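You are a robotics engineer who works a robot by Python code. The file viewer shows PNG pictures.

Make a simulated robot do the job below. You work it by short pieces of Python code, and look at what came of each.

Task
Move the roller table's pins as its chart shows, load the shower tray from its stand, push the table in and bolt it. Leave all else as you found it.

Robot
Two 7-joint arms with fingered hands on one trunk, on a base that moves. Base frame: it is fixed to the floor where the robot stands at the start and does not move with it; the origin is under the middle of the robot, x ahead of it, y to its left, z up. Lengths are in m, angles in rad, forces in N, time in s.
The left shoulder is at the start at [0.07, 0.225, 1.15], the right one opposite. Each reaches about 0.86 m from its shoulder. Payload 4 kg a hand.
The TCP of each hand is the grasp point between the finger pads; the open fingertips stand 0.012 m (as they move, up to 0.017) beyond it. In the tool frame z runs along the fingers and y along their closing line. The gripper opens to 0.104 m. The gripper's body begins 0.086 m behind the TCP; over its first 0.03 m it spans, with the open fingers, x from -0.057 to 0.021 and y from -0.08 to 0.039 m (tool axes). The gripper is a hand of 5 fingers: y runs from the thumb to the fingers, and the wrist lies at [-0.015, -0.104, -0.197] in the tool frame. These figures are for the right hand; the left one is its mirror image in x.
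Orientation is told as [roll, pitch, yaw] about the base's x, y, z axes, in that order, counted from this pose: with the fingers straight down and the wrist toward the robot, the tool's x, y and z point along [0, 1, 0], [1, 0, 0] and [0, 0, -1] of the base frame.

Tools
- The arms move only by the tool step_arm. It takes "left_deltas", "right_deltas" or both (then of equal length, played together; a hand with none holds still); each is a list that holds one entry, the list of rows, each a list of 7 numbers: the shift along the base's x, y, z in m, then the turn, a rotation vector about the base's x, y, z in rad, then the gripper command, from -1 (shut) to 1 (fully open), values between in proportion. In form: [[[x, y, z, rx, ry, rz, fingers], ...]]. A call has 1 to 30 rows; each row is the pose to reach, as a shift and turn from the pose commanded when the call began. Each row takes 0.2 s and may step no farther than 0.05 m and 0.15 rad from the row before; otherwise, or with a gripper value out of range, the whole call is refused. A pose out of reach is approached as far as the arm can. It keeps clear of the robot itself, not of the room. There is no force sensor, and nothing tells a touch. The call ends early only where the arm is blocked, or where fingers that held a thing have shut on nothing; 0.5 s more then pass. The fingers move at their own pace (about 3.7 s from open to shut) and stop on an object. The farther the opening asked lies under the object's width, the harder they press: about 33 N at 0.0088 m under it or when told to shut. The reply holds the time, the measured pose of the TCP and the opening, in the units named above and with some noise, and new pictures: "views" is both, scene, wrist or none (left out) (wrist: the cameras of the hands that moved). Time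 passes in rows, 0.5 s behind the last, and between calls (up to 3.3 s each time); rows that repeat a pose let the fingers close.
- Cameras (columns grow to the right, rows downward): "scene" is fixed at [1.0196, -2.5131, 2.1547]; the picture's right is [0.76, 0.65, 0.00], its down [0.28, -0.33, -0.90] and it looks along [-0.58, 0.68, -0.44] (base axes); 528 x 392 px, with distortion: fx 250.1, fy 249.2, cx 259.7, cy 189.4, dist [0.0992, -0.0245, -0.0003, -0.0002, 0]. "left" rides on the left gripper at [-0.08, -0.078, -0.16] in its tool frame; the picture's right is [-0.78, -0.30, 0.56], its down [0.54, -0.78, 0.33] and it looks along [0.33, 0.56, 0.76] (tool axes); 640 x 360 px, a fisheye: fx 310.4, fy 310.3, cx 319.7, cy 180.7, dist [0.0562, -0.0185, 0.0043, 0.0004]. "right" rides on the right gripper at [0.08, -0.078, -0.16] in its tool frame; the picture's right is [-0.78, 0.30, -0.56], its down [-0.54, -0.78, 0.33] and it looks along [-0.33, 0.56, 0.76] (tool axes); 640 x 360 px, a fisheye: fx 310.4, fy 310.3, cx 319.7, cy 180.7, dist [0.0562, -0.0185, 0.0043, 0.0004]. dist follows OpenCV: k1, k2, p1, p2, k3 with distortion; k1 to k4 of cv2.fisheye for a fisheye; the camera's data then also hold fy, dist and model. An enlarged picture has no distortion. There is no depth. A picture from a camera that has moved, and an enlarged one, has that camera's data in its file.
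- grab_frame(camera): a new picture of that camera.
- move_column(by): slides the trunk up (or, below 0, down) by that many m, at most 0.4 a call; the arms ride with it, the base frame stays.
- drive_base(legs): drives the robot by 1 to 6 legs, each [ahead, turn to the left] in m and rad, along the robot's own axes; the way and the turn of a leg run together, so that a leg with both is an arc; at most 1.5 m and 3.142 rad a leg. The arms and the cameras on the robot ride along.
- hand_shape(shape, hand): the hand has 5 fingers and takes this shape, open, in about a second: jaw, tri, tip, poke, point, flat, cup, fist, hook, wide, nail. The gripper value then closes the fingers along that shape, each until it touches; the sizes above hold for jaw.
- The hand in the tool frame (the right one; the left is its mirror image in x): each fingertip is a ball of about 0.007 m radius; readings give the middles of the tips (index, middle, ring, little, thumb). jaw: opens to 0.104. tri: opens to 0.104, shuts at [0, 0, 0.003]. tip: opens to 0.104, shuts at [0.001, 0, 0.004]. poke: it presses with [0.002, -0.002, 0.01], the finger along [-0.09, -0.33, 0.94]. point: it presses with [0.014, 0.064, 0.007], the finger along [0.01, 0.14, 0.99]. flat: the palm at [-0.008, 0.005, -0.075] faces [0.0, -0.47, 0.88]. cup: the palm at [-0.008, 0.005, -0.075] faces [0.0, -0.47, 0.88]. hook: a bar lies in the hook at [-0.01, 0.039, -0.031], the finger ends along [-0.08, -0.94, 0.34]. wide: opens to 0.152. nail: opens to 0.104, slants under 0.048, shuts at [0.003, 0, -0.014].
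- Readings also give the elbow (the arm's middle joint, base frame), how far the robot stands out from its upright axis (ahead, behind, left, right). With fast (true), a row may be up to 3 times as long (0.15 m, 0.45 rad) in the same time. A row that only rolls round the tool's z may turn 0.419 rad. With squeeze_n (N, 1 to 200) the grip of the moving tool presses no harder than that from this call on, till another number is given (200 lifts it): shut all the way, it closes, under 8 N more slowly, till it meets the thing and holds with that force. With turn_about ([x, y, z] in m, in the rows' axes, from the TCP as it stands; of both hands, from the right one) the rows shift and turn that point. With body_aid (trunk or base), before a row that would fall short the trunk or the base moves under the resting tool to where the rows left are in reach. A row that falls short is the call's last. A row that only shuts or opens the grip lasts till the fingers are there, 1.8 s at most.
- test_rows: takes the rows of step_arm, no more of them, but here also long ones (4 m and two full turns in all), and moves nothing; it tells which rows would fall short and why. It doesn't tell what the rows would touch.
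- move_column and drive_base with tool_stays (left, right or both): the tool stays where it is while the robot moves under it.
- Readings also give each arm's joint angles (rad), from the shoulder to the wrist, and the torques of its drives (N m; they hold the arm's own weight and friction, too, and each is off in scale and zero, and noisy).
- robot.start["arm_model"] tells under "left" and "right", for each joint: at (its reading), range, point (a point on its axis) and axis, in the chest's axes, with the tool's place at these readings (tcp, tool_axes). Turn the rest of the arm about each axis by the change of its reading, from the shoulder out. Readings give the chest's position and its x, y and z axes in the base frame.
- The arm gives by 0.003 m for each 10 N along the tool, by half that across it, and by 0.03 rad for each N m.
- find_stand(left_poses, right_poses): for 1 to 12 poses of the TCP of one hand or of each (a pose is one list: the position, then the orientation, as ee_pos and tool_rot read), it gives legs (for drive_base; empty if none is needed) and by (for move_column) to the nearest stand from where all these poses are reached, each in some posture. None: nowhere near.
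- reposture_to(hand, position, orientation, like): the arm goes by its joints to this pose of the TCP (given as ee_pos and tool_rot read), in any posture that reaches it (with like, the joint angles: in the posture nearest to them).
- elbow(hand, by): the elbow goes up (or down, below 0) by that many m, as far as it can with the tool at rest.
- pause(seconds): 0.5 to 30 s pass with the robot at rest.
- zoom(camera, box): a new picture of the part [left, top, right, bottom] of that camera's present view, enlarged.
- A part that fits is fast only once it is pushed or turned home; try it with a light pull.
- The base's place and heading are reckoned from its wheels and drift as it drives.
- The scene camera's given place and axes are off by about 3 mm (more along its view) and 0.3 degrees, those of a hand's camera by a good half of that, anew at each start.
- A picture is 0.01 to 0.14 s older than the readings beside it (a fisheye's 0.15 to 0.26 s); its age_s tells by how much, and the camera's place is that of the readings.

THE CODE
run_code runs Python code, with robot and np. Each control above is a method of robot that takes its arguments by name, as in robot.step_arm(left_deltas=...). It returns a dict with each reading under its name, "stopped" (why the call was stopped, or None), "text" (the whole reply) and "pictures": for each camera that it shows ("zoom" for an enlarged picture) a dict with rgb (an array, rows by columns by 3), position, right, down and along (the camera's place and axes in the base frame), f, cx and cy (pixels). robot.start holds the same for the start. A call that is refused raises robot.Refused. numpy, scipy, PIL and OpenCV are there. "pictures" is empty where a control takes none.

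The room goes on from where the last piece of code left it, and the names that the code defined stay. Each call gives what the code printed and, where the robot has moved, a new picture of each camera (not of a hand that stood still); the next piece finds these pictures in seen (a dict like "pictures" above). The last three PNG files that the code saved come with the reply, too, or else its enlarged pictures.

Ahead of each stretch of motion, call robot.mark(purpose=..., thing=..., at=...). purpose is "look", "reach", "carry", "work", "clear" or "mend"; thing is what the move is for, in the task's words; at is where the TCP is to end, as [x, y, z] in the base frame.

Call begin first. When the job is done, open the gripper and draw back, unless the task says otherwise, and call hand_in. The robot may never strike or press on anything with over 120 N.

Request:
begin()

```text
The code runs in /workdir/runs/start0.
time: 0.0
left_ee_pos: [0.4509, 0.2521, 0.9753]
left_tool_rot: [0.001, 0.0, 0.001]
left_gripper_width: 0.1034
left_shape: jaw
left_fingertips: [[-0.0062, 0.0585, 0.0029], [0.0111, 0.0589, 0.0038], [0.0281, 0.06, 0.0004], [0.043, 0.0574, -0.0191], [0.0, -0.059, 0.0025]]
left_joint angles: [0.613, 0.864, -0.325, 2.361, 0.829, -1.843, 0.794]
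left_joint torques: [9.85, 6.82, 4.82, 1.49, -0.69, 0.6, -0.06]
left_elbow: [0.2131, 0.4723, 0.9822]
right_ee_pos: [0.4277, -0.1053, 0.9578]
right_tool_rot: [0.002, -0.001, -0.001]
right_gripper_width: 0.1039
right_shape: jaw
right_fingertips: [[0.0061, 0.0577, 0.0029], [-0.0105, 0.0597, 0.0045], [-0.0281, 0.0588, -0.0007], [-0.0429, 0.0566, -0.0193], [0.0007, -0.0578, 0.0021]]
right_joint angles: [1.148, 0.653, -1.114, 2.384, -2.36, 1.901, -1.751]
right_joint torques: [8.73, 1.94, 2.84, 0.55, -0.85, -0.31, -0.27]
right_elbow: [0.3231, -0.4101, 1.0468]
trunk travel left (down, up): [-0.645, 0.295]
robot x, y, heading: [-0.0022, 0.0015, 0.002]
stands out: [0.528, 0.27, 0.551, 0.486]
chest position: [0.0005, 0.0005, 1.1502]
chest axes: [[1.0, 0.0, -0.0002], [0.0, 1.0, -0.0001], [0.0002, 0.0001, 1.0]]
at 0 s; pictures: scene, right, left
```

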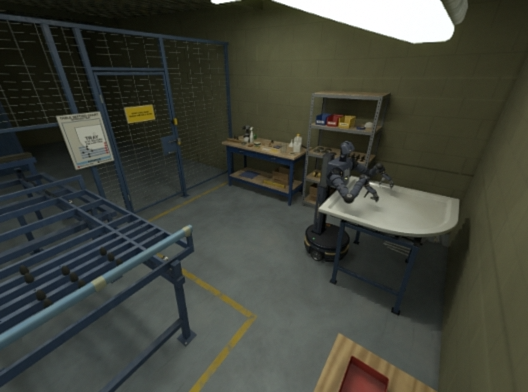

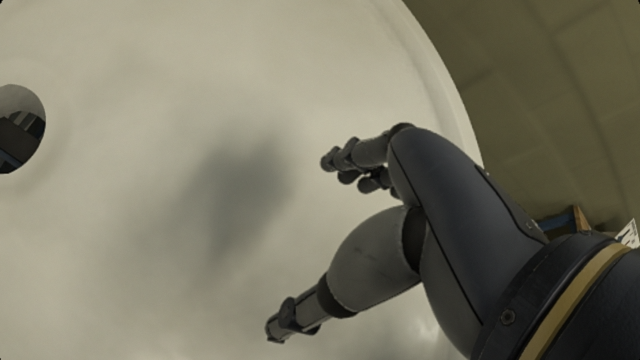

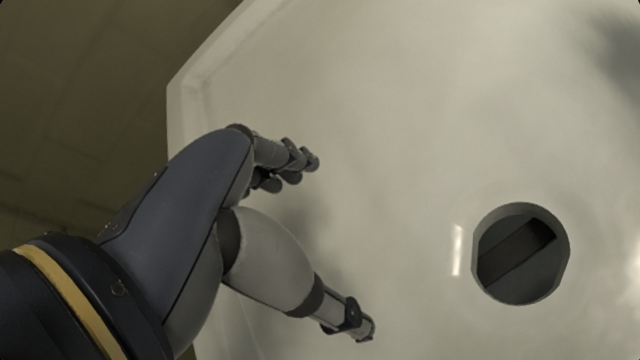

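```python
from PIL import Image
import cv2, json
print(robot.start.keys())
print(robot.start['arm_model'])
def save(p,name,scale=1):
    im=Image.fromarray(p['rgb'] if isinstance(p,dict) else p)
    if scale!=1: im=im.resize((int(im.width*scale),int(im.height*scale)),Image.LANCZOS)
    im.save(name)
sc=robot.start['pictures']['scene']
print({k:v for k,v in sc.items() if k!='rgb'})
save(sc,'s.png',2.5)
z=robot.zoom(camera='scene',box=[45,100,135,180])
print({k:(v if k!='rgb' else v.shape) for k,v in z['pictures']['zoom'].items()})
save(z['pictures']['zoom'],'z1.png')
z=robot.zoom(camera='scene',box=[0,160,220,392])
save(z['pictures']['zoom'],'z2.png')
```

```text
dict_keys(['stopped', 'text', 'time', 'left_ee_pos', 'left_tool_rot', 'left_gripper_width', 'left_shape', 'left_fingertips', 'left_joint angles', 'left_joint torques', 'left_elbow', 'right_ee_pos', 'right_tool_rot', 'right_gripper_width', 'right_shape', 'right_fingertips', 'right_joint angles', 'right_joint torques', 'right_elbow', 'trunk travel left (down, up)', 'robot x, y, heading', 'stands out', 'chest position', 'chest axes', 'pictures', 'arm_model'])
{'left': {'at': [0.61279, 0.86446, -0.32481, 2.36091, 0.82903, -1.84289, 0.79378], 'range': [[-1.15192, 2.96706], [-0.40143, 2.56563], [-2.56563, 2.56563], [0.03491, 2.51327], [-2.86234, 2.86234], [-2.00713, 2.00713], [-3.00197, 3.00197]], 'point': [[0.0698, 0.1549, 0.0001], [0.0698, 0.2249, 0.0001], [0.1068, 0.3002, -0.0525], [0.2113, 0.4718, -0.1682], [0.2672, 0.4115, -0.1091], [0.347, 0.2669, 0.0218], [0.38, 0.2669, -0.0221]], 'axis': [[0.0, -1.0, -0.0001], [0.818, 0.0, 0.5752], [-0.3734, -0.7607, 0.5309], [0.1537, -0.6151, -0.7733], [-0.3786, 0.6862, -0.6211], [-0.5691, -0.7018, -0.4285], [-0.6013, -0.0003, 0.799]], 'slides': [False, False, False, False, False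, False, False], 'tcp': [0.4513, 0.2519, -0.1755], 'tool_axes': [[-0.0009, 1.0, -0.0003], [1.0, 0.0009, -0.0007], [-0.0007, -0.0003, -1.0]]}, 'right': {'at': [1.14825, 0.65345, -1.11404, 2.38464, -2.35951, 1.90014, -1.75004], 'range': [[-1.15192, 2.96706], [-0.40143, 2.56563], [-2.56563, 2.56563], [0.03491, 2.51327], [-2.86234, 2.86234], [-2.00713, 2.00713], [-3.00197, 3.00197]], 'point': [[0.0698, -0.1551, 0.0001], [0.0698, -0.2251, 0.0001], [0.1415, -0.2853, -0.0322], [0.3224, -0.4114, -0.1038], [0.3362, -0.3171, -0.07], [0.3234, -0.1207, 0.0057], [0.3566, -0.1208, -0.0382]], 'axis': [[0.0, -1.0, -0.0001], [-0.41, 0.0001, -0.9121], [0.7242, -0.608, -0.3255], [0.1234, -0.3502, 0.9285], [-0.0604, 0.9313, 0.3592], [-0.7856, 0.1777, -0.5927], [0.6023, -0.0003, -0.7983]], 'slides': [False, False, False, False, False, False, False], 'tcp': [0.428, -0.1058, -0.1915], 'tool_axes': [[-0.0003, 1.0, -0.0006], [1.0, 0.0003, 0.0005], [0.0005, -0.0006, -1.0]]}}
{'position': array([ 1.0196, -2.5131,  2.1547]), 'right': array([0.7611, 0.6486, 0.    ]), 'down': array([ 0.2845, -0.3339, -0.8987]), 'along': array([-0.5828,  0.684 , -0.4387]), 'f': 250.1, 'cx': 259.7, 'cy': 189.4, 'fy': 249.2, 'dist': array([ 0.0992, -0.0245, -0.0003, -0.0002,  0.    ]), 'model': 'radial', 'age_s': 0.031}
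{'position': array([ 1.0196, -2.5131,  2.1547]), 'right': array([0.7611, 0.6486, 0.    ]), 'down': array([ 0.2845, -0.3339, -0.8987]), 'along': array([-0.5828,  0.684 , -0.4387]), 'f': 1258.8, 'cx': 1079.6, 'cy': 437.3, 'age_s': 0.031, 'rgb': (393, 528, 3)}
at 0 s; pictures: s.png, z1.png, z2.png
```

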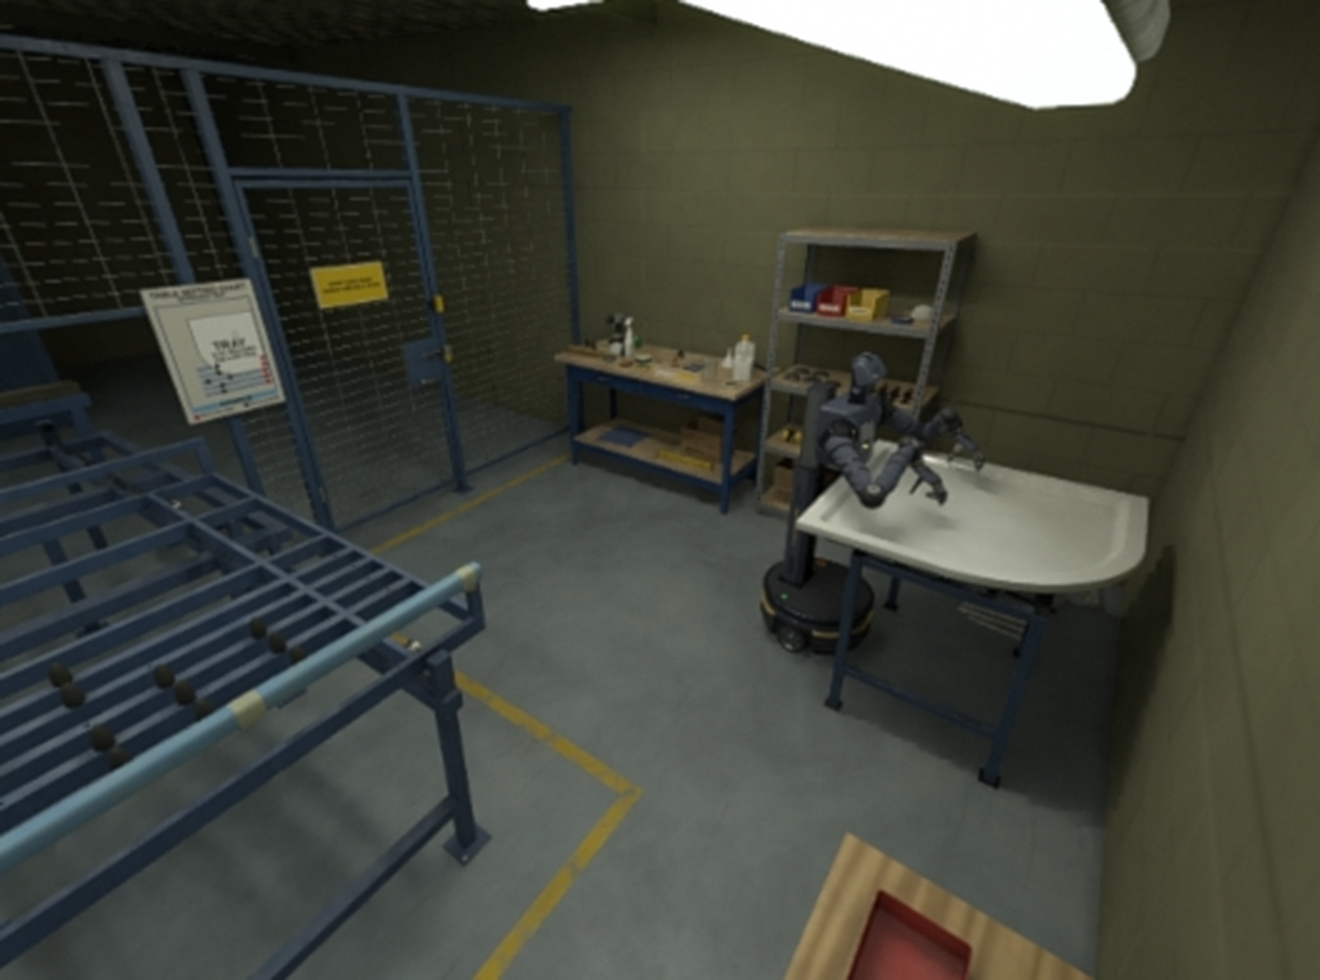

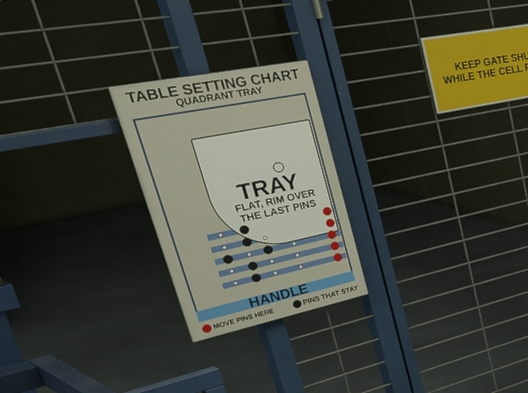

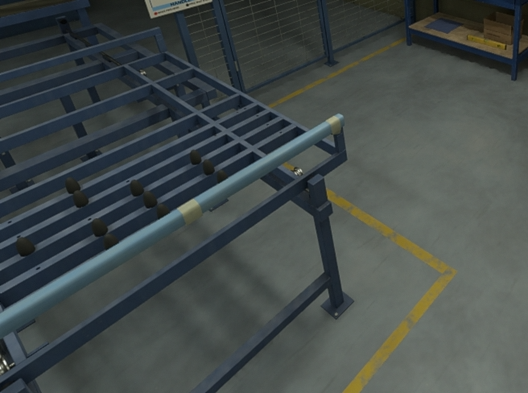

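```python
def Z(cam,box,name=None,scale=2):
    p=robot.zoom(camera=cam,box=box)['pictures']['zoom']
    if name: save(p,name,scale)
    return p
zc=Z('scene',[70,128,118,172],'z1.png',2.5)
zt=Z('scene',[0,235,88,301],'z2.png',2)
zt2=Z('scene',[60,215,148,281],'z3.png',2)
print(zc['f'],zt['f'])
```

```text
2288.4 1537.1
at 0 s; pictures: z1.png, z2.png, z3.png
```

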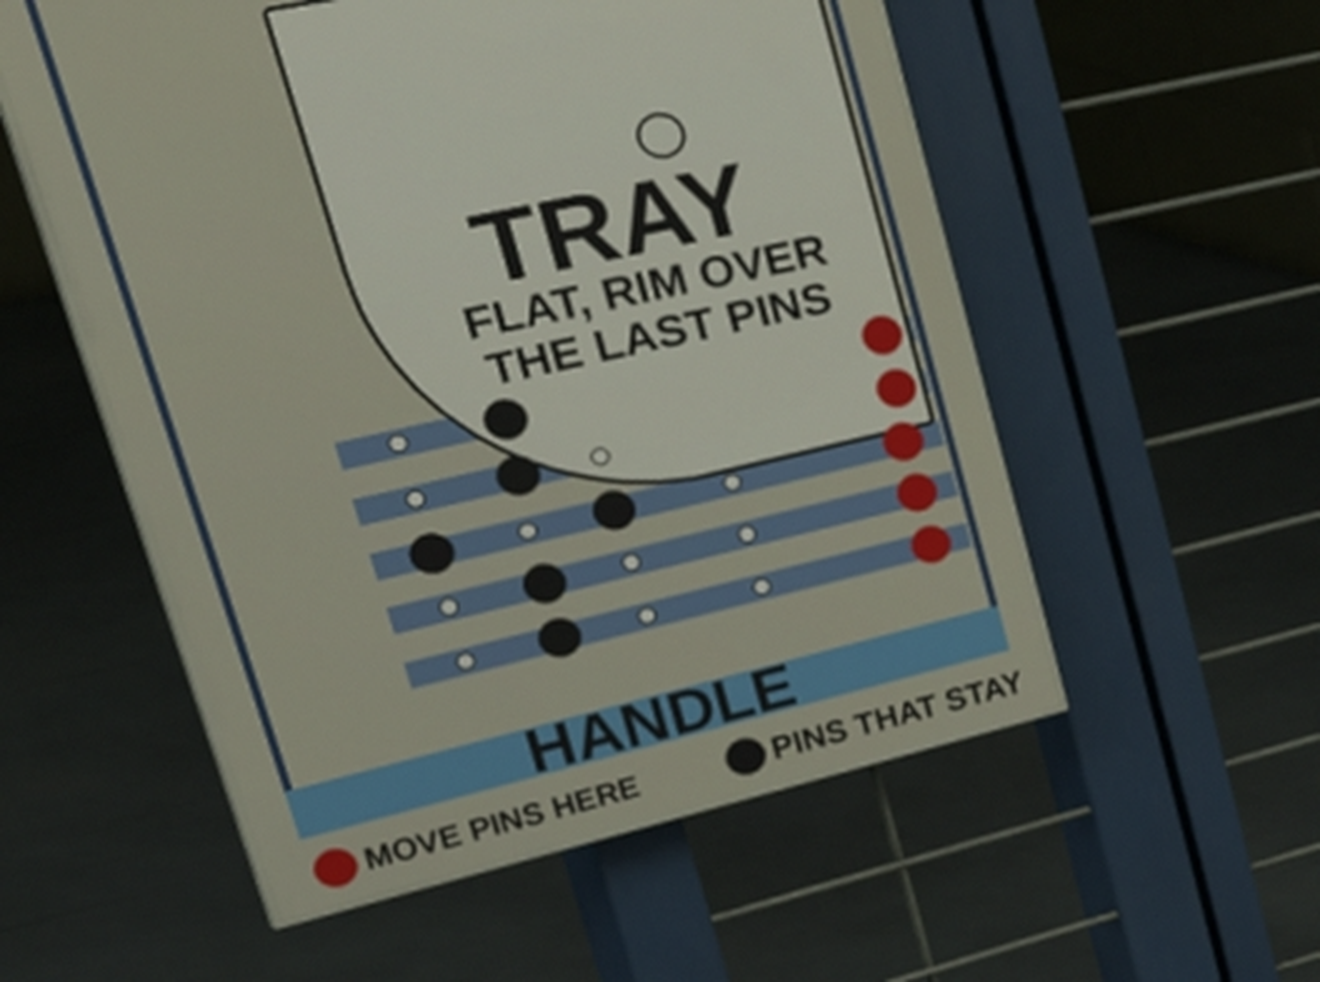

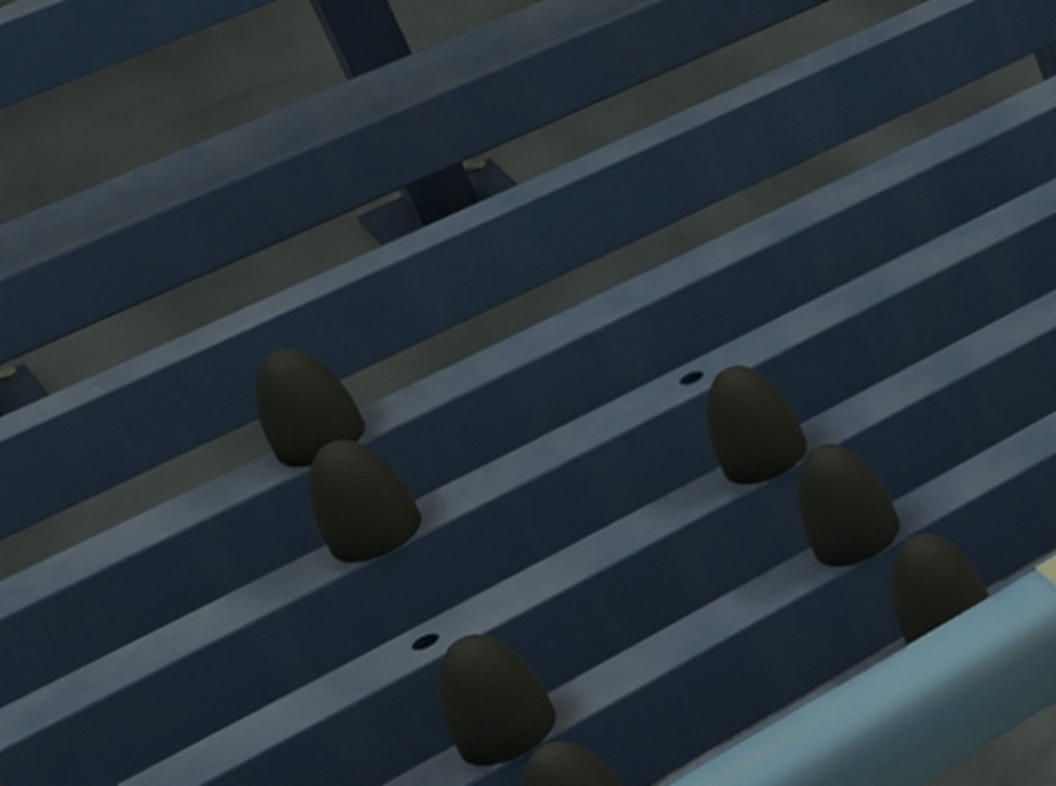

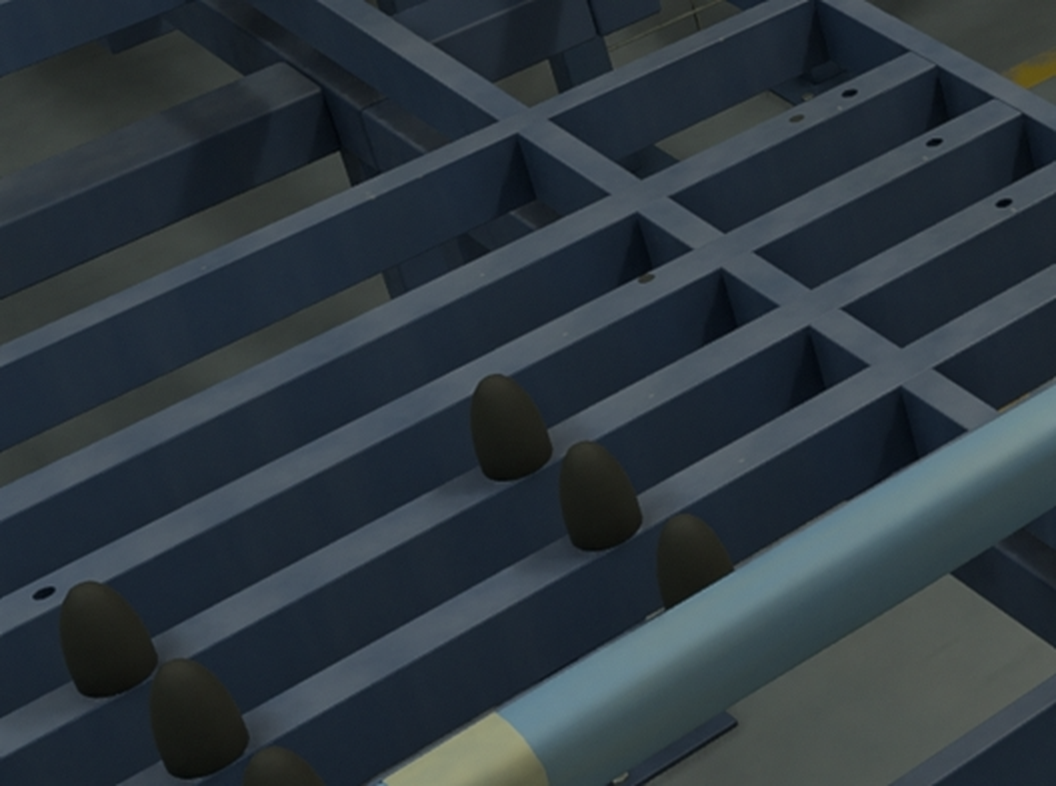

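```python
za=Z('scene',[300,140,480,320],'z1.png',2.5)
zb=Z('scene',[130,215,218,291],'z2.png',2)
zd=Z('scene',[0,150,130,250],'z3.png',2.5)
```

```text
at 0 s; pictures: z1.png, z2.png, z3.png
```

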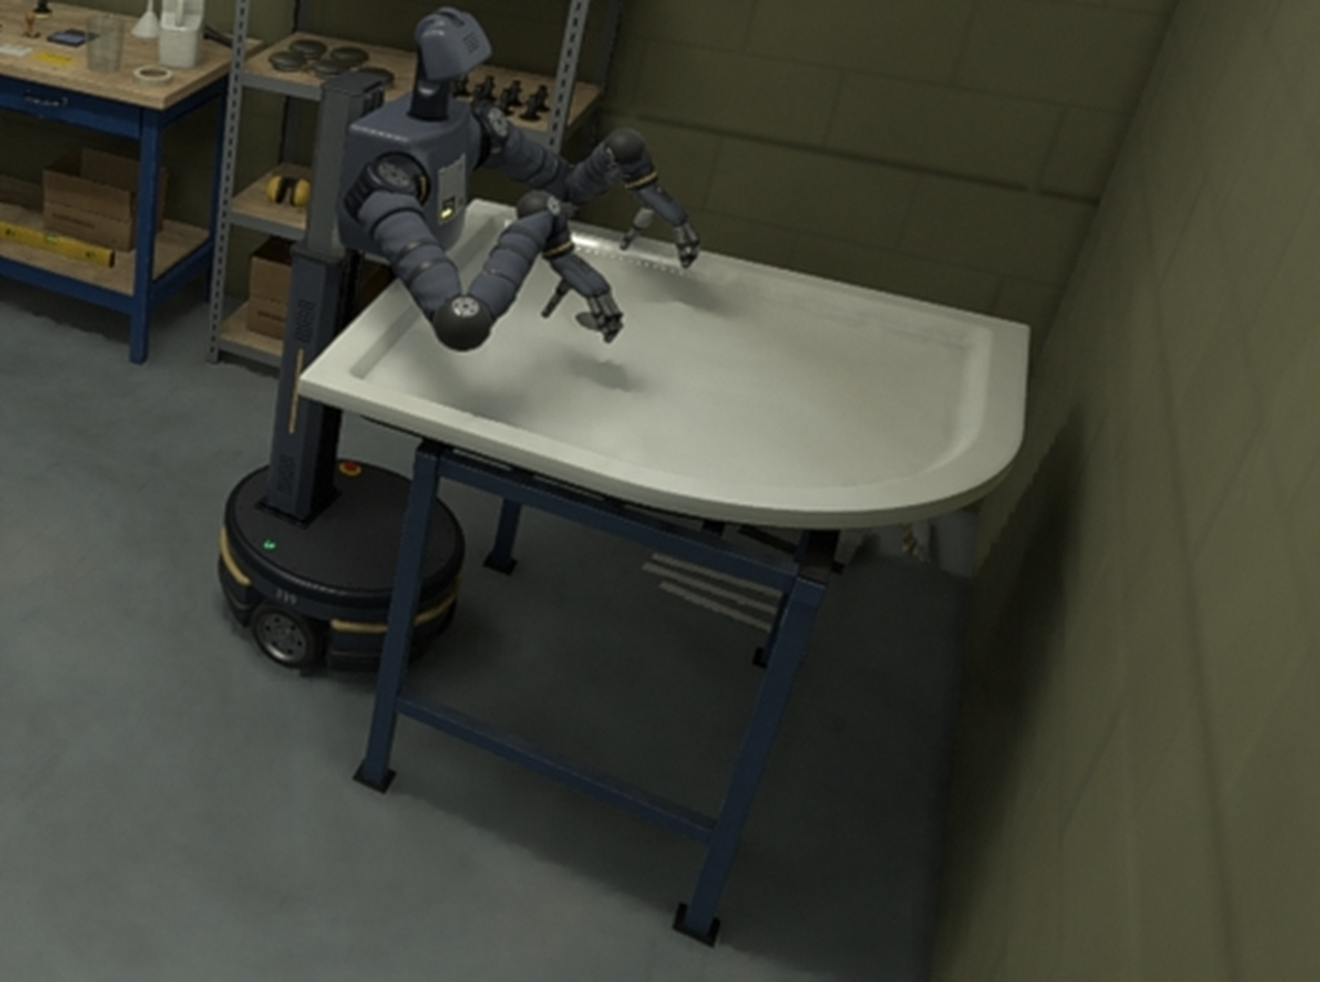

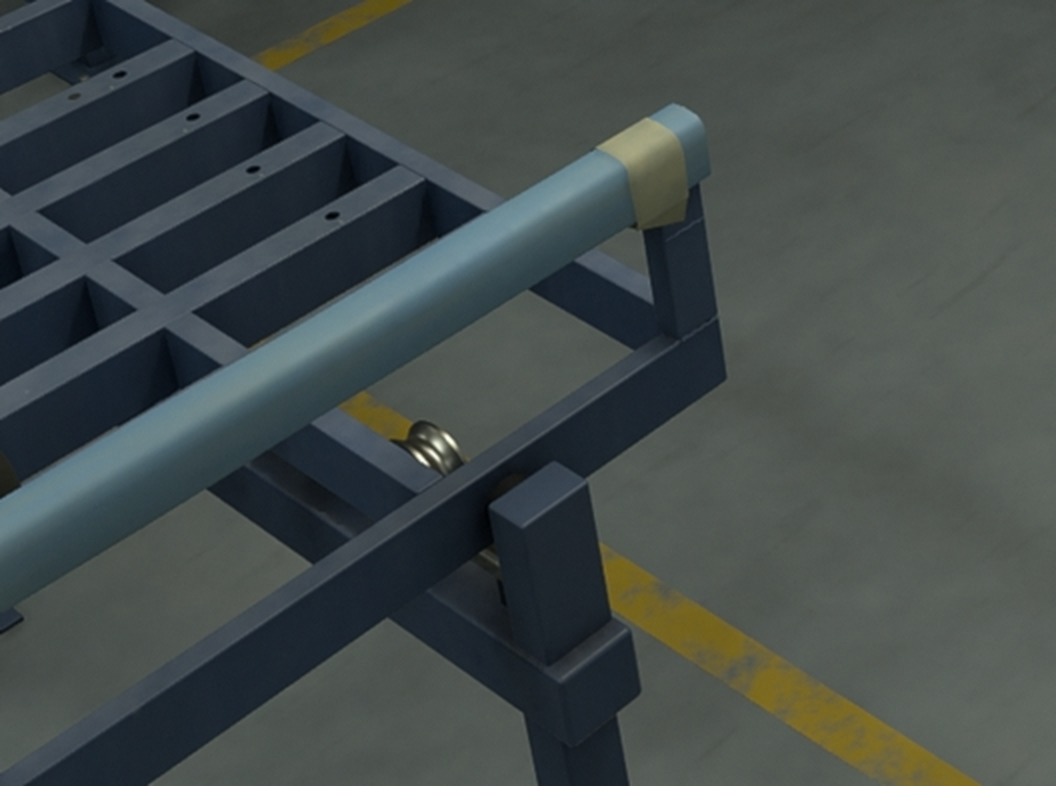

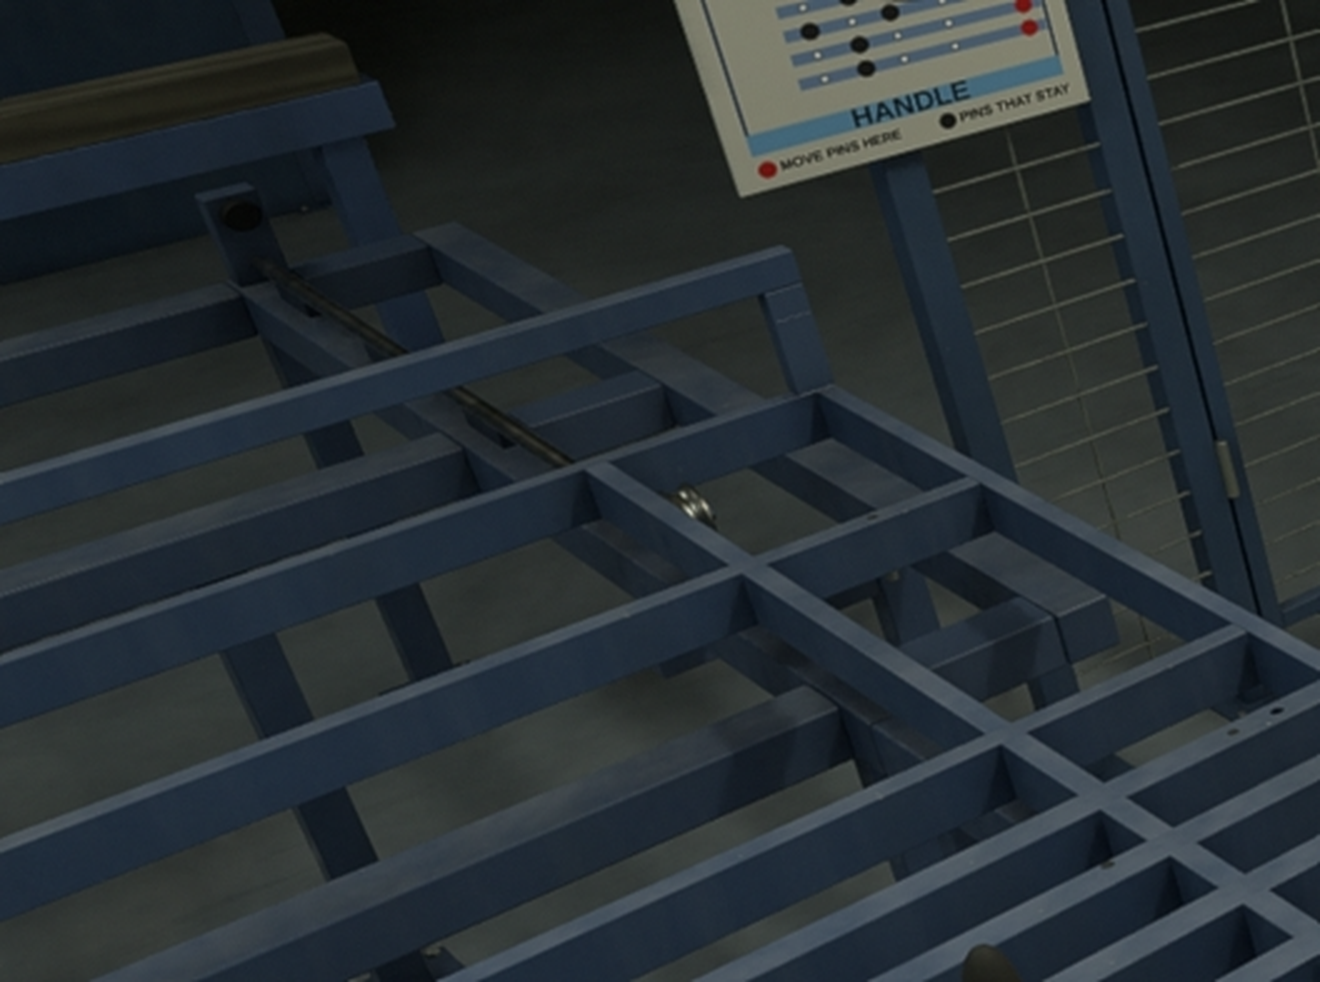

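```python
ze=Z('scene',[0,290,120,392],'z1.png',2.5)
zf=Z('scene',[60,260,150,330],'z2.png',2)
zg=Z('scene',[0,40,200,200],'z3.png',2.5)
```

```text
at 0 s; pictures: z1.png, z2.png, z3.png
```

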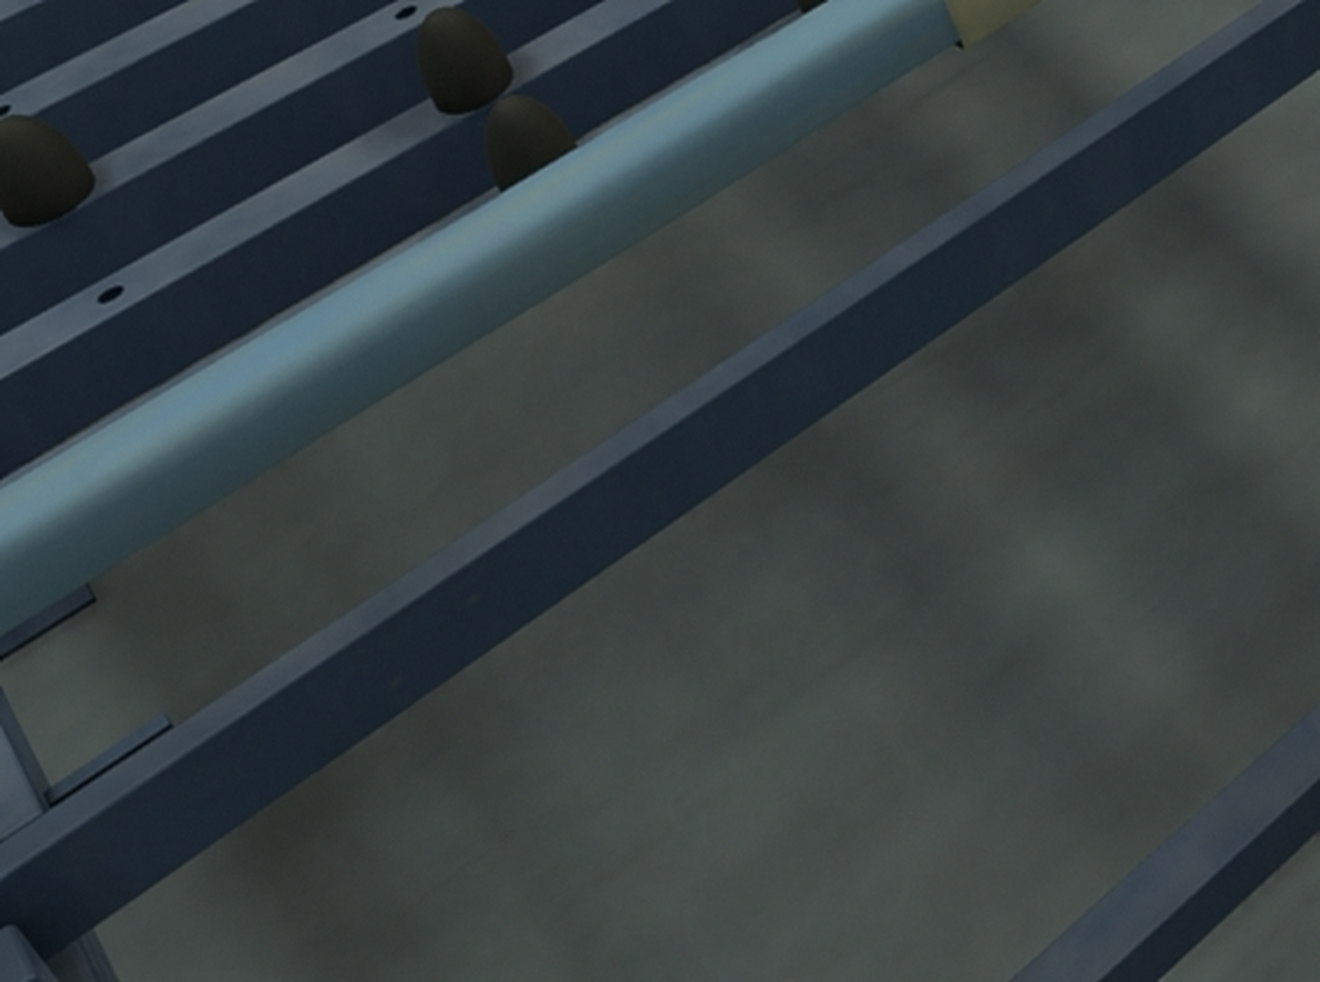

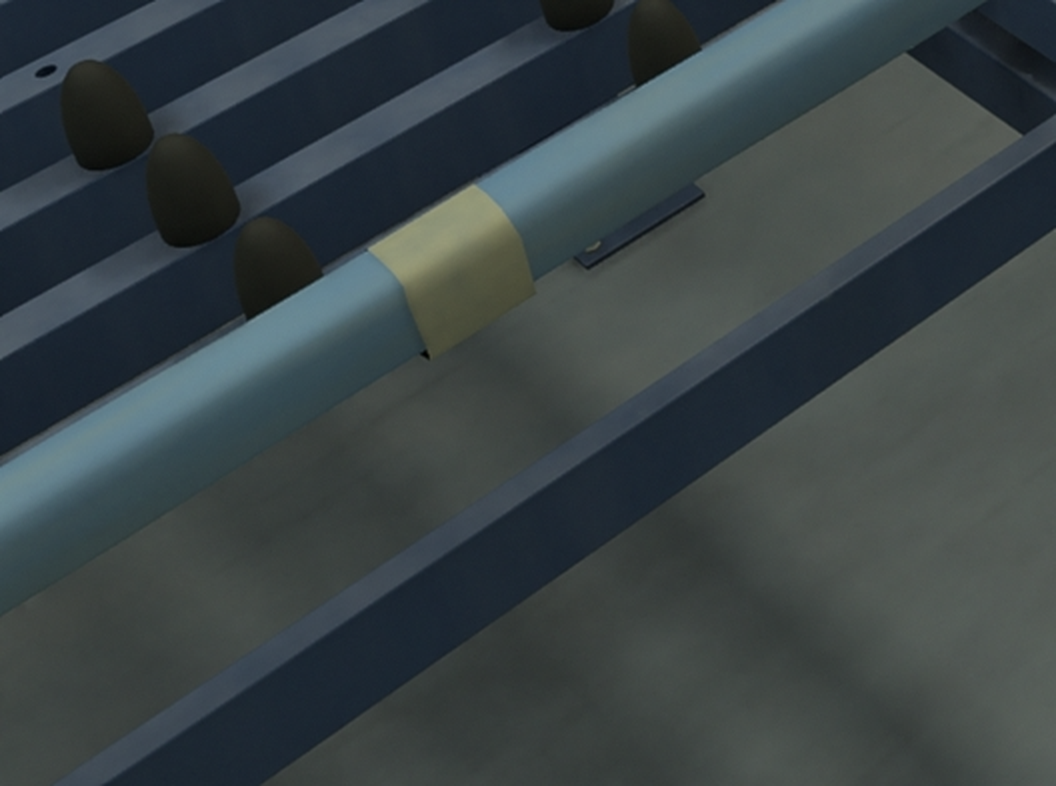

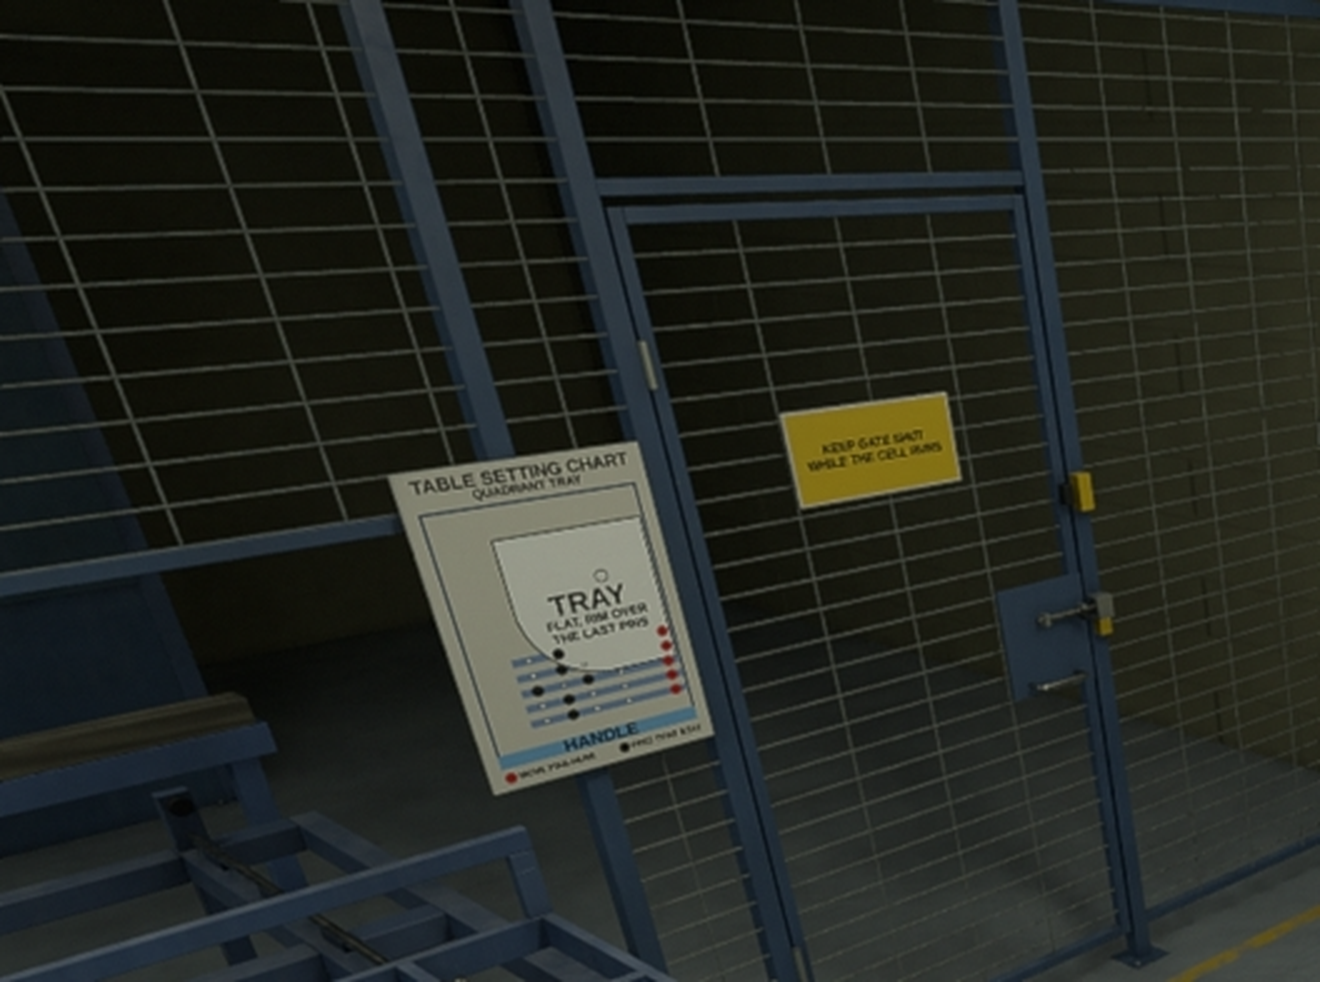

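```python
from scipy.spatial.transform import Rotation as Rot
from scipy.optimize import least_squares
np.set_printoptions(precision=4,suppress=True,linewidth=150)
def ray(p,u,v,s=1):
    if s!=1:
        u=(u+0.5)/s-0.5; v=(v+0.5)/s-0.5
    fx=p['f']; fy=p.get('fy',fx)
    K=np.array([[fx,0,p['cx']],[0,fy,p['cy']],[0,0,1.]])
    pt=np.array([[[u,v]]],float)
    m=p.get('model')
    if m is None: x,y=(u-p['cx'])/fx,(v-p['cy'])/fy
    elif m=='radial': x,y=cv2.undistortPointsIter(pt,K,np.array(p['dist']),None,None,(3,100,1e-9))[0,0]
    else: x,y=cv2.fisheye.undistortPoints(pt,K,np.array(p['dist'])[:4])[0,0]
    d=x*np.array(p['right'])+y*np.array(p['down'])+np.array(p['along'])
    return np.array(p['position']),d/np.linalg.norm(d)
def hit(p,u,v,z,s=1,ax=2):
    o,d=ray(p,u,v,s); return o+d*(z-o[ax])/d[ax]
def proj(p,P,s=1):
    P=np.atleast_2d(P)-np.array(p['position'])
    X=P@np.array(p['right']);Y=P@np.array(p['down']);Zz=P@np.array(p['along'])
    fx=p['f']; fy=p.get('fy',fx); m=p.get('model')
    if m is None: x,y=X/Zz,Y/Zz
    elif m=='radial':
        x,y=X/Zz,Y/Zz;k1,k2,p1,p2,k3=p['dist'];r2=x*x+y*y;c=1+k1*r2+k2*r2**2+k3*r2**3
        x,y=x*c+2*p1*x*y+p2*(r2+2*x*x),y*c+p1*(r2+2*y*y)+2*p2*x*y
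    else:
        r=np.hypot(X,Y)+1e-12;th=np.arctan2(r,Zz);k=p['dist'];td=th*(1+k[0]*th**2+k[1]*th**4+k[2]*th**6+k[3]*th**8)
        x,y=X/r*td,Y/r*td
    uv=np.stack([x*fx+p['cx'],y*fy+p['cy']],-1)
    return (uv+0.5)*s-0.5
def tri(rays):
    A=np.zeros((3,3));b=np.zeros(3)
    for o,d in rays:
        M=np.eye(3)-np.outer(d,d);A+=M;b+=M@o
    P=np.linalg.solve(A,b)
    return P,[round(float(np.linalg.norm(np.cross(P-o,d))),4) for o,d in rays]
L0=robot.start['pictures']['left'];R0=robot.start['pictures']['right']
print(L0['model'])
for n,(u,v) in dict(tablefoot=(468,846),ycorner=(636,793),yl1=(460,682),yl2=(485,975),fenceline1=(380,550),fenceline2=(565,458),post=(462,489),bench1=(575,463),bench2=(724,512),shelf=(760,514),wall1=(1098,900),wall2=(1105,620)).items():
    print(n,hit(sc,u,v,0,2.5))
for n,(u,v) in dict(f1=(374,777),f2=(697,924),f3=(500,563),f4=(765,657)).items(): print(n,hit(za,u,v,0,2.5))
print('drain',tri([ray(L0,520,253),ray(R0,3,129),ray(za,598,322,2.5)]))
print('far left corner',tri([ray(L0,167,87),ray(za,1029,327,2.5)]))
```

```text
fisheye
tablefoot [-0.406  -1.8155  0.    ]
ycorner [-0.0893 -1.2933  0.    ]
yl1 [-1.0871 -1.3927  0.    ]
yl2 [-0.0462 -2.002   0.    ]
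fenceline1 [-2.4194 -1.0565  0.    ]
fenceline2 [-2.5782  0.6241  0.    ]
post [-2.7431 -0.2505  0.    ]
bench1 [-2.4437  0.6097  0.    ]
bench2 [-1.059   0.7226  0.    ]
shelf [-0.8543  0.8611  0.    ]
wall1 [ 1.2551 -0.5897  0.    ]
wall2 [1.0555 1.0585 0.    ]
f1 [ 0.286  -0.4004  0.    ]
f2 [ 0.8868 -0.3446  0.    ]
f3 [0.2105 0.4473 0.    ]
f4 [0.7986 0.5026 0.    ]
drain (array([0.3957, 0.1436, 0.8598]), [0.0079, 0.0069, 0.0117])
far left corner (array([1.037 , 0.5661, 0.9004]), [0.0026, 0.0026])
at 0 s; pictures: none, as the robot has not moved
```

```python
t1=Z('scene',[310,170,390,230],'z1.png',2.5)
t2=Z('scene',[385,180,465,245],'z2.png',2.5)
t3=Z('scene',[140,220,220,350],'z3.png',2.5)
```

```text
at 0 s; pictures: z1.png, z2.png, z3.png
```

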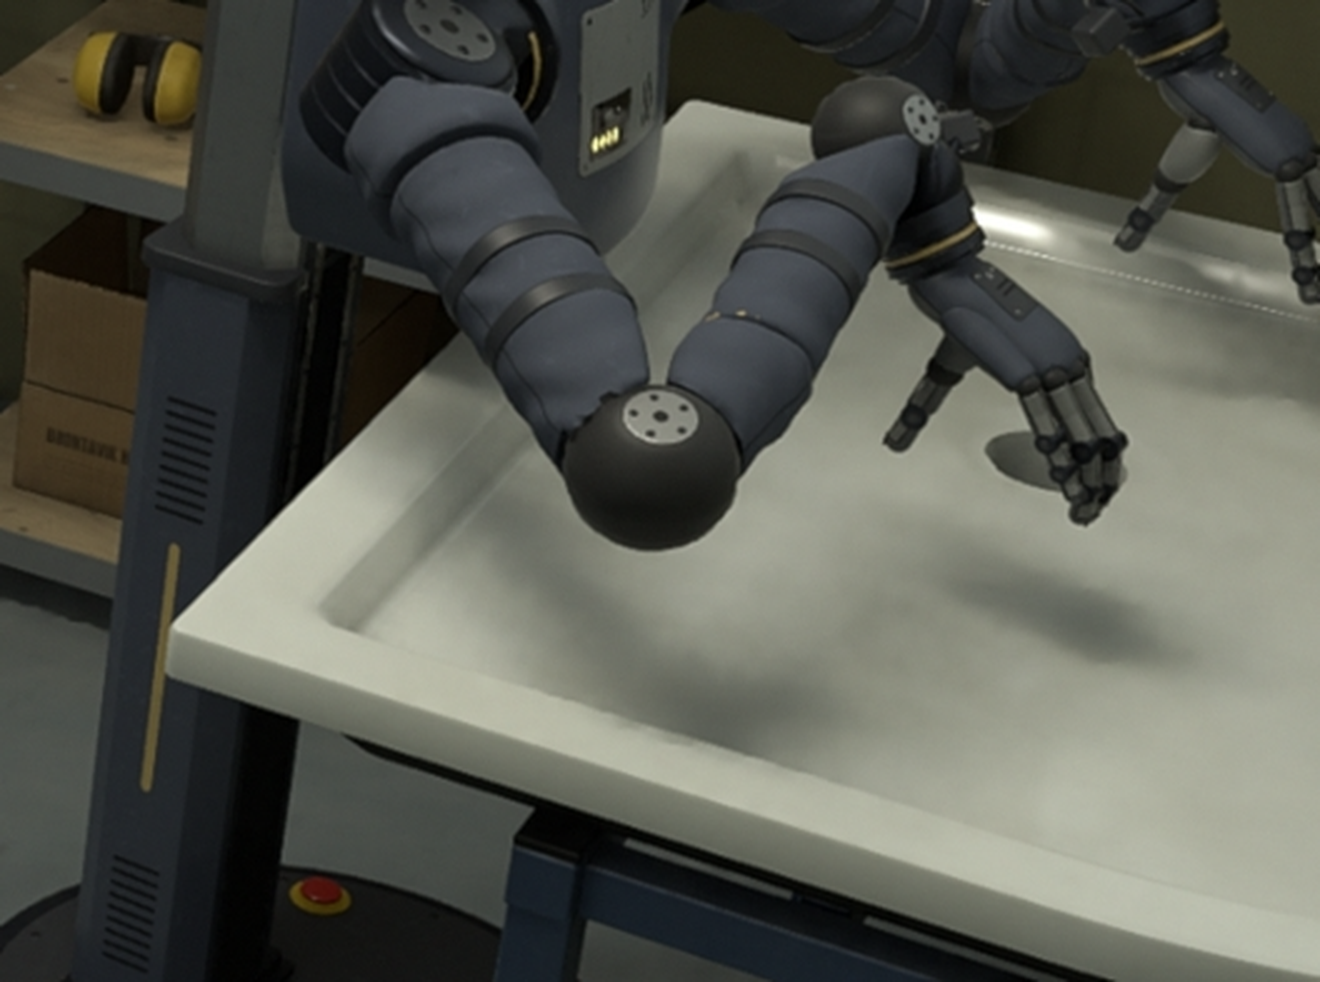

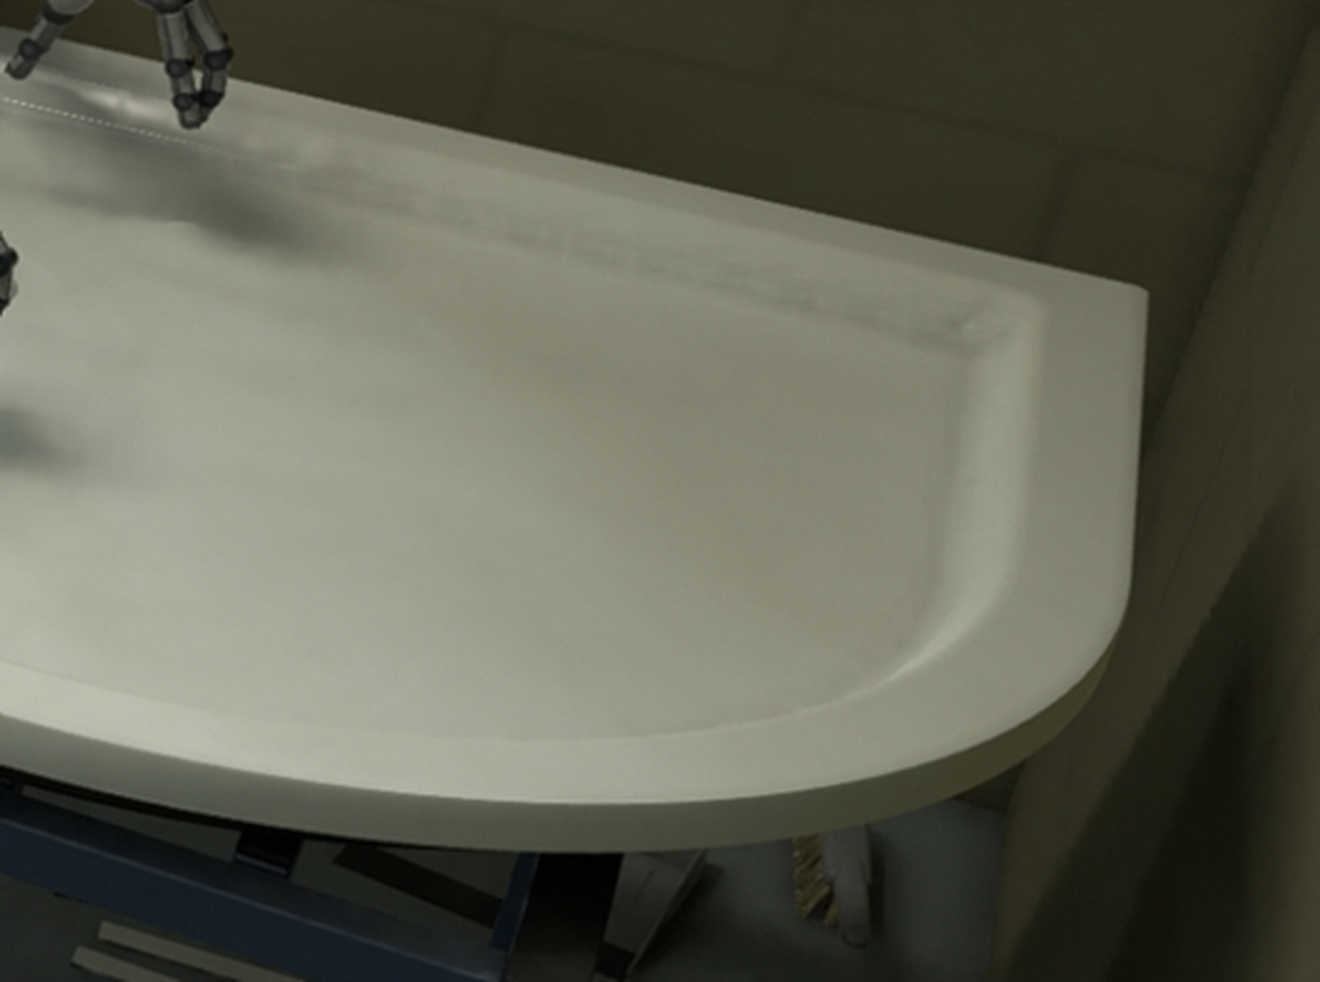

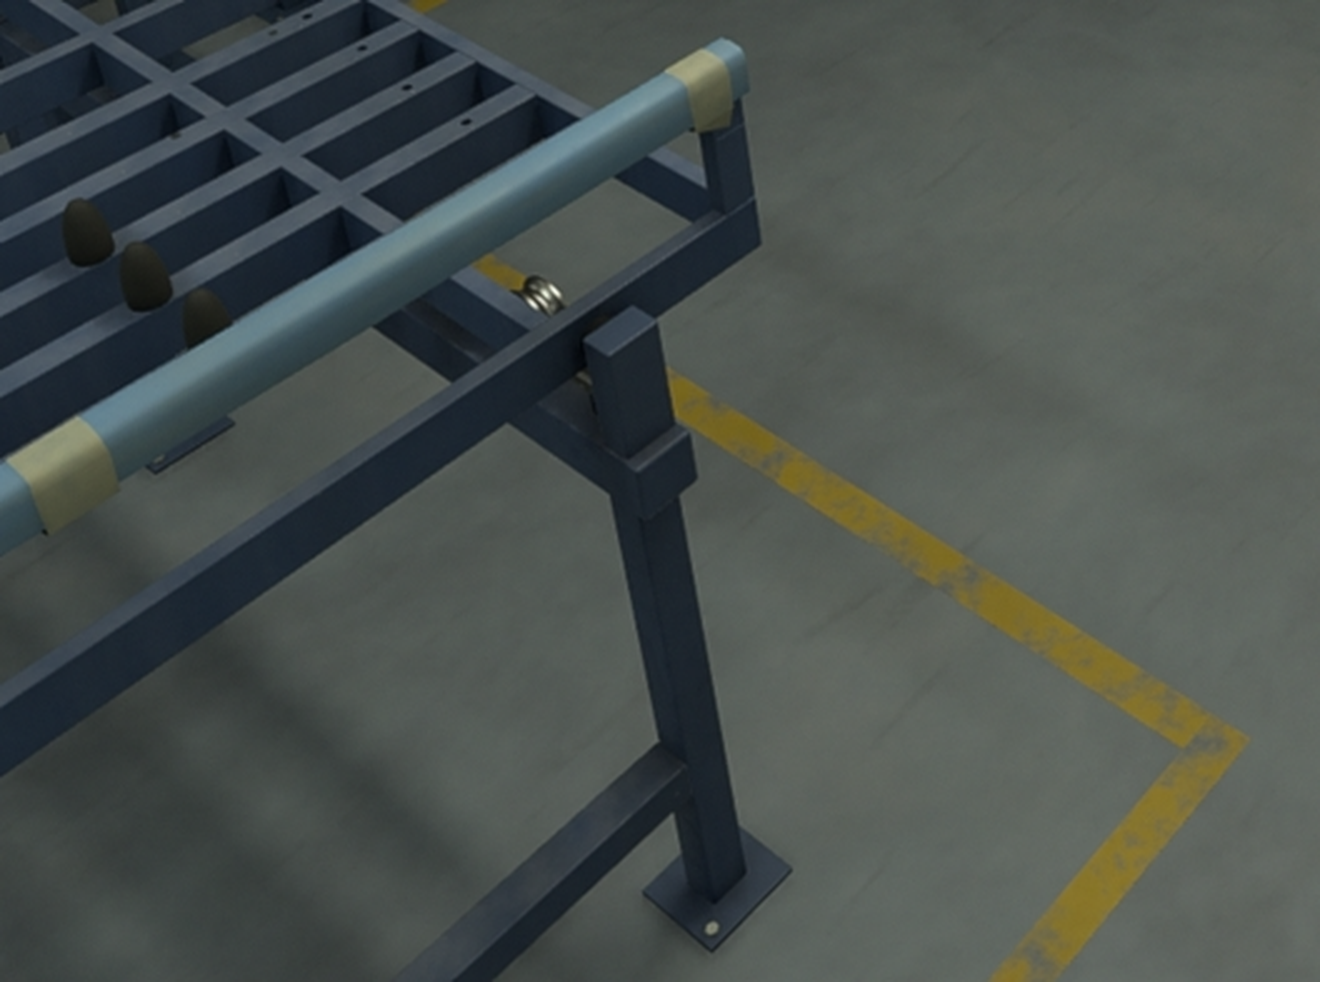

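```python
for z in (0.89,0.90,0.91):
    a=hit(t1,172,626,z,2.5);b=hit(t1,690,98,z,2.5);c=hit(t2,1149,289,z,2.5)
    print(z,a,b,c,np.linalg.norm(a-b),np.linalg.norm(c-b),np.degrees(np.arctan2(*(c-b)[1::-1])),np.degrees(np.arctan2(*(b-a)[1::-1])))
def vert(p,u,v,xy,s=1):
    o,d=ray(p,u,v,s); t=((np.array(xy[:2])-o[:2])@d[:2])/(d[:2]@d[:2]); return o+t*d
a=hit(t1,172,626,.9,2.5)
print('skirt bottom',vert(t1,167,676,a,2.5))
leg=hit(t3,714,903,0.008,2.5);print('leg',leg)
print('beam bottom',vert(t3,644,520,leg,2.5),'beam top',vert(t3,637,473,leg,2.5),'stop top',vert(t3,608,356,leg,2.5))
y1=hit(t3,1249,739,0,2.5);y2=hit(t3,670,368,0,2.5);y3=hit(t3,1055,980,0,2.5)
print(y1,np.degrees(np.arctan2(*(y1-y2)[1::-1])),np.degrees(np.arctan2(*(y1-y3)[1::-1])))
for z in (0.8,0.85,0.9):
    print(z,[hit(t3,u,v,z,2.5) for u,v in [(754,198),(0,712),(466,122),(407,87),(362,48),(307,17)]])
```

```text
0.89 [ 0.0637 -0.4845  0.89  ] [-0.0268  0.5208  0.89  ] [1.0391 0.6028 0.89  ] 1.0093887985939864 1.0690358438277259 4.3975560688912365 95.14307042137845
0.9 [ 0.0713 -0.5006  0.9   ] [-0.0185  0.4968  0.9   ] [1.039  0.5781 0.9   ] 1.0014075477155646 1.0605829629561543 4.397556068891237 95.14307042137847
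0.91 [ 0.0788 -0.5166  0.91  ] [-0.0102  0.4728  0.91  ] [1.0388 0.5535 0.91  ] 0.9934262968371427 1.0521300820845816 4.397556068891291 95.14307042137847
skirt bottom [ 0.0718 -0.5003  0.865 ]
leg [-0.3948 -1.8294  0.008 ]
beam bottom [-0.3932 -1.8261  0.6054] beam top [-0.3924 -1.8244  0.6687] stop top [-0.3949 -1.8296  0.8226]
[-0.0728 -1.2694  0.    ] 4.731936045835541 95.2963304122867
0.8 [array([-0.5107, -1.5789,  0.8   ]), array([-0.4361, -2.3547,  0.8   ]), array([-0.8758, -1.7102,  0.8   ]), array([-0.9925, -1.7196,  0.8   ]), array([-1.111 , -1.7143,  0.8   ]), array([-1.2289, -1.7254,  0.8   ])]
0.85 [array([-0.4542, -1.6134,  0.85  ]), array([-0.3824, -2.3605,  0.85  ]), array([-0.8059, -1.7398,  0.85  ]), array([-0.9182, -1.7489,  0.85  ]), array([-1.0323, -1.7437,  0.85  ]), array([-1.1459, -1.7544,  0.85  ])]
0.9 [array([-0.3977, -1.6479,  0.9   ]), array([-0.3286, -2.3664,  0.9   ]), array([-0.7359, -1.7695,  0.9   ]), array([-0.8439, -1.7781,  0.9   ]), array([-0.9537, -1.7732,  0.9   ]), array([-1.0629, -1.7835,  0.9   ])]
at 0 s; pictures: none, as the robot has not moved
```

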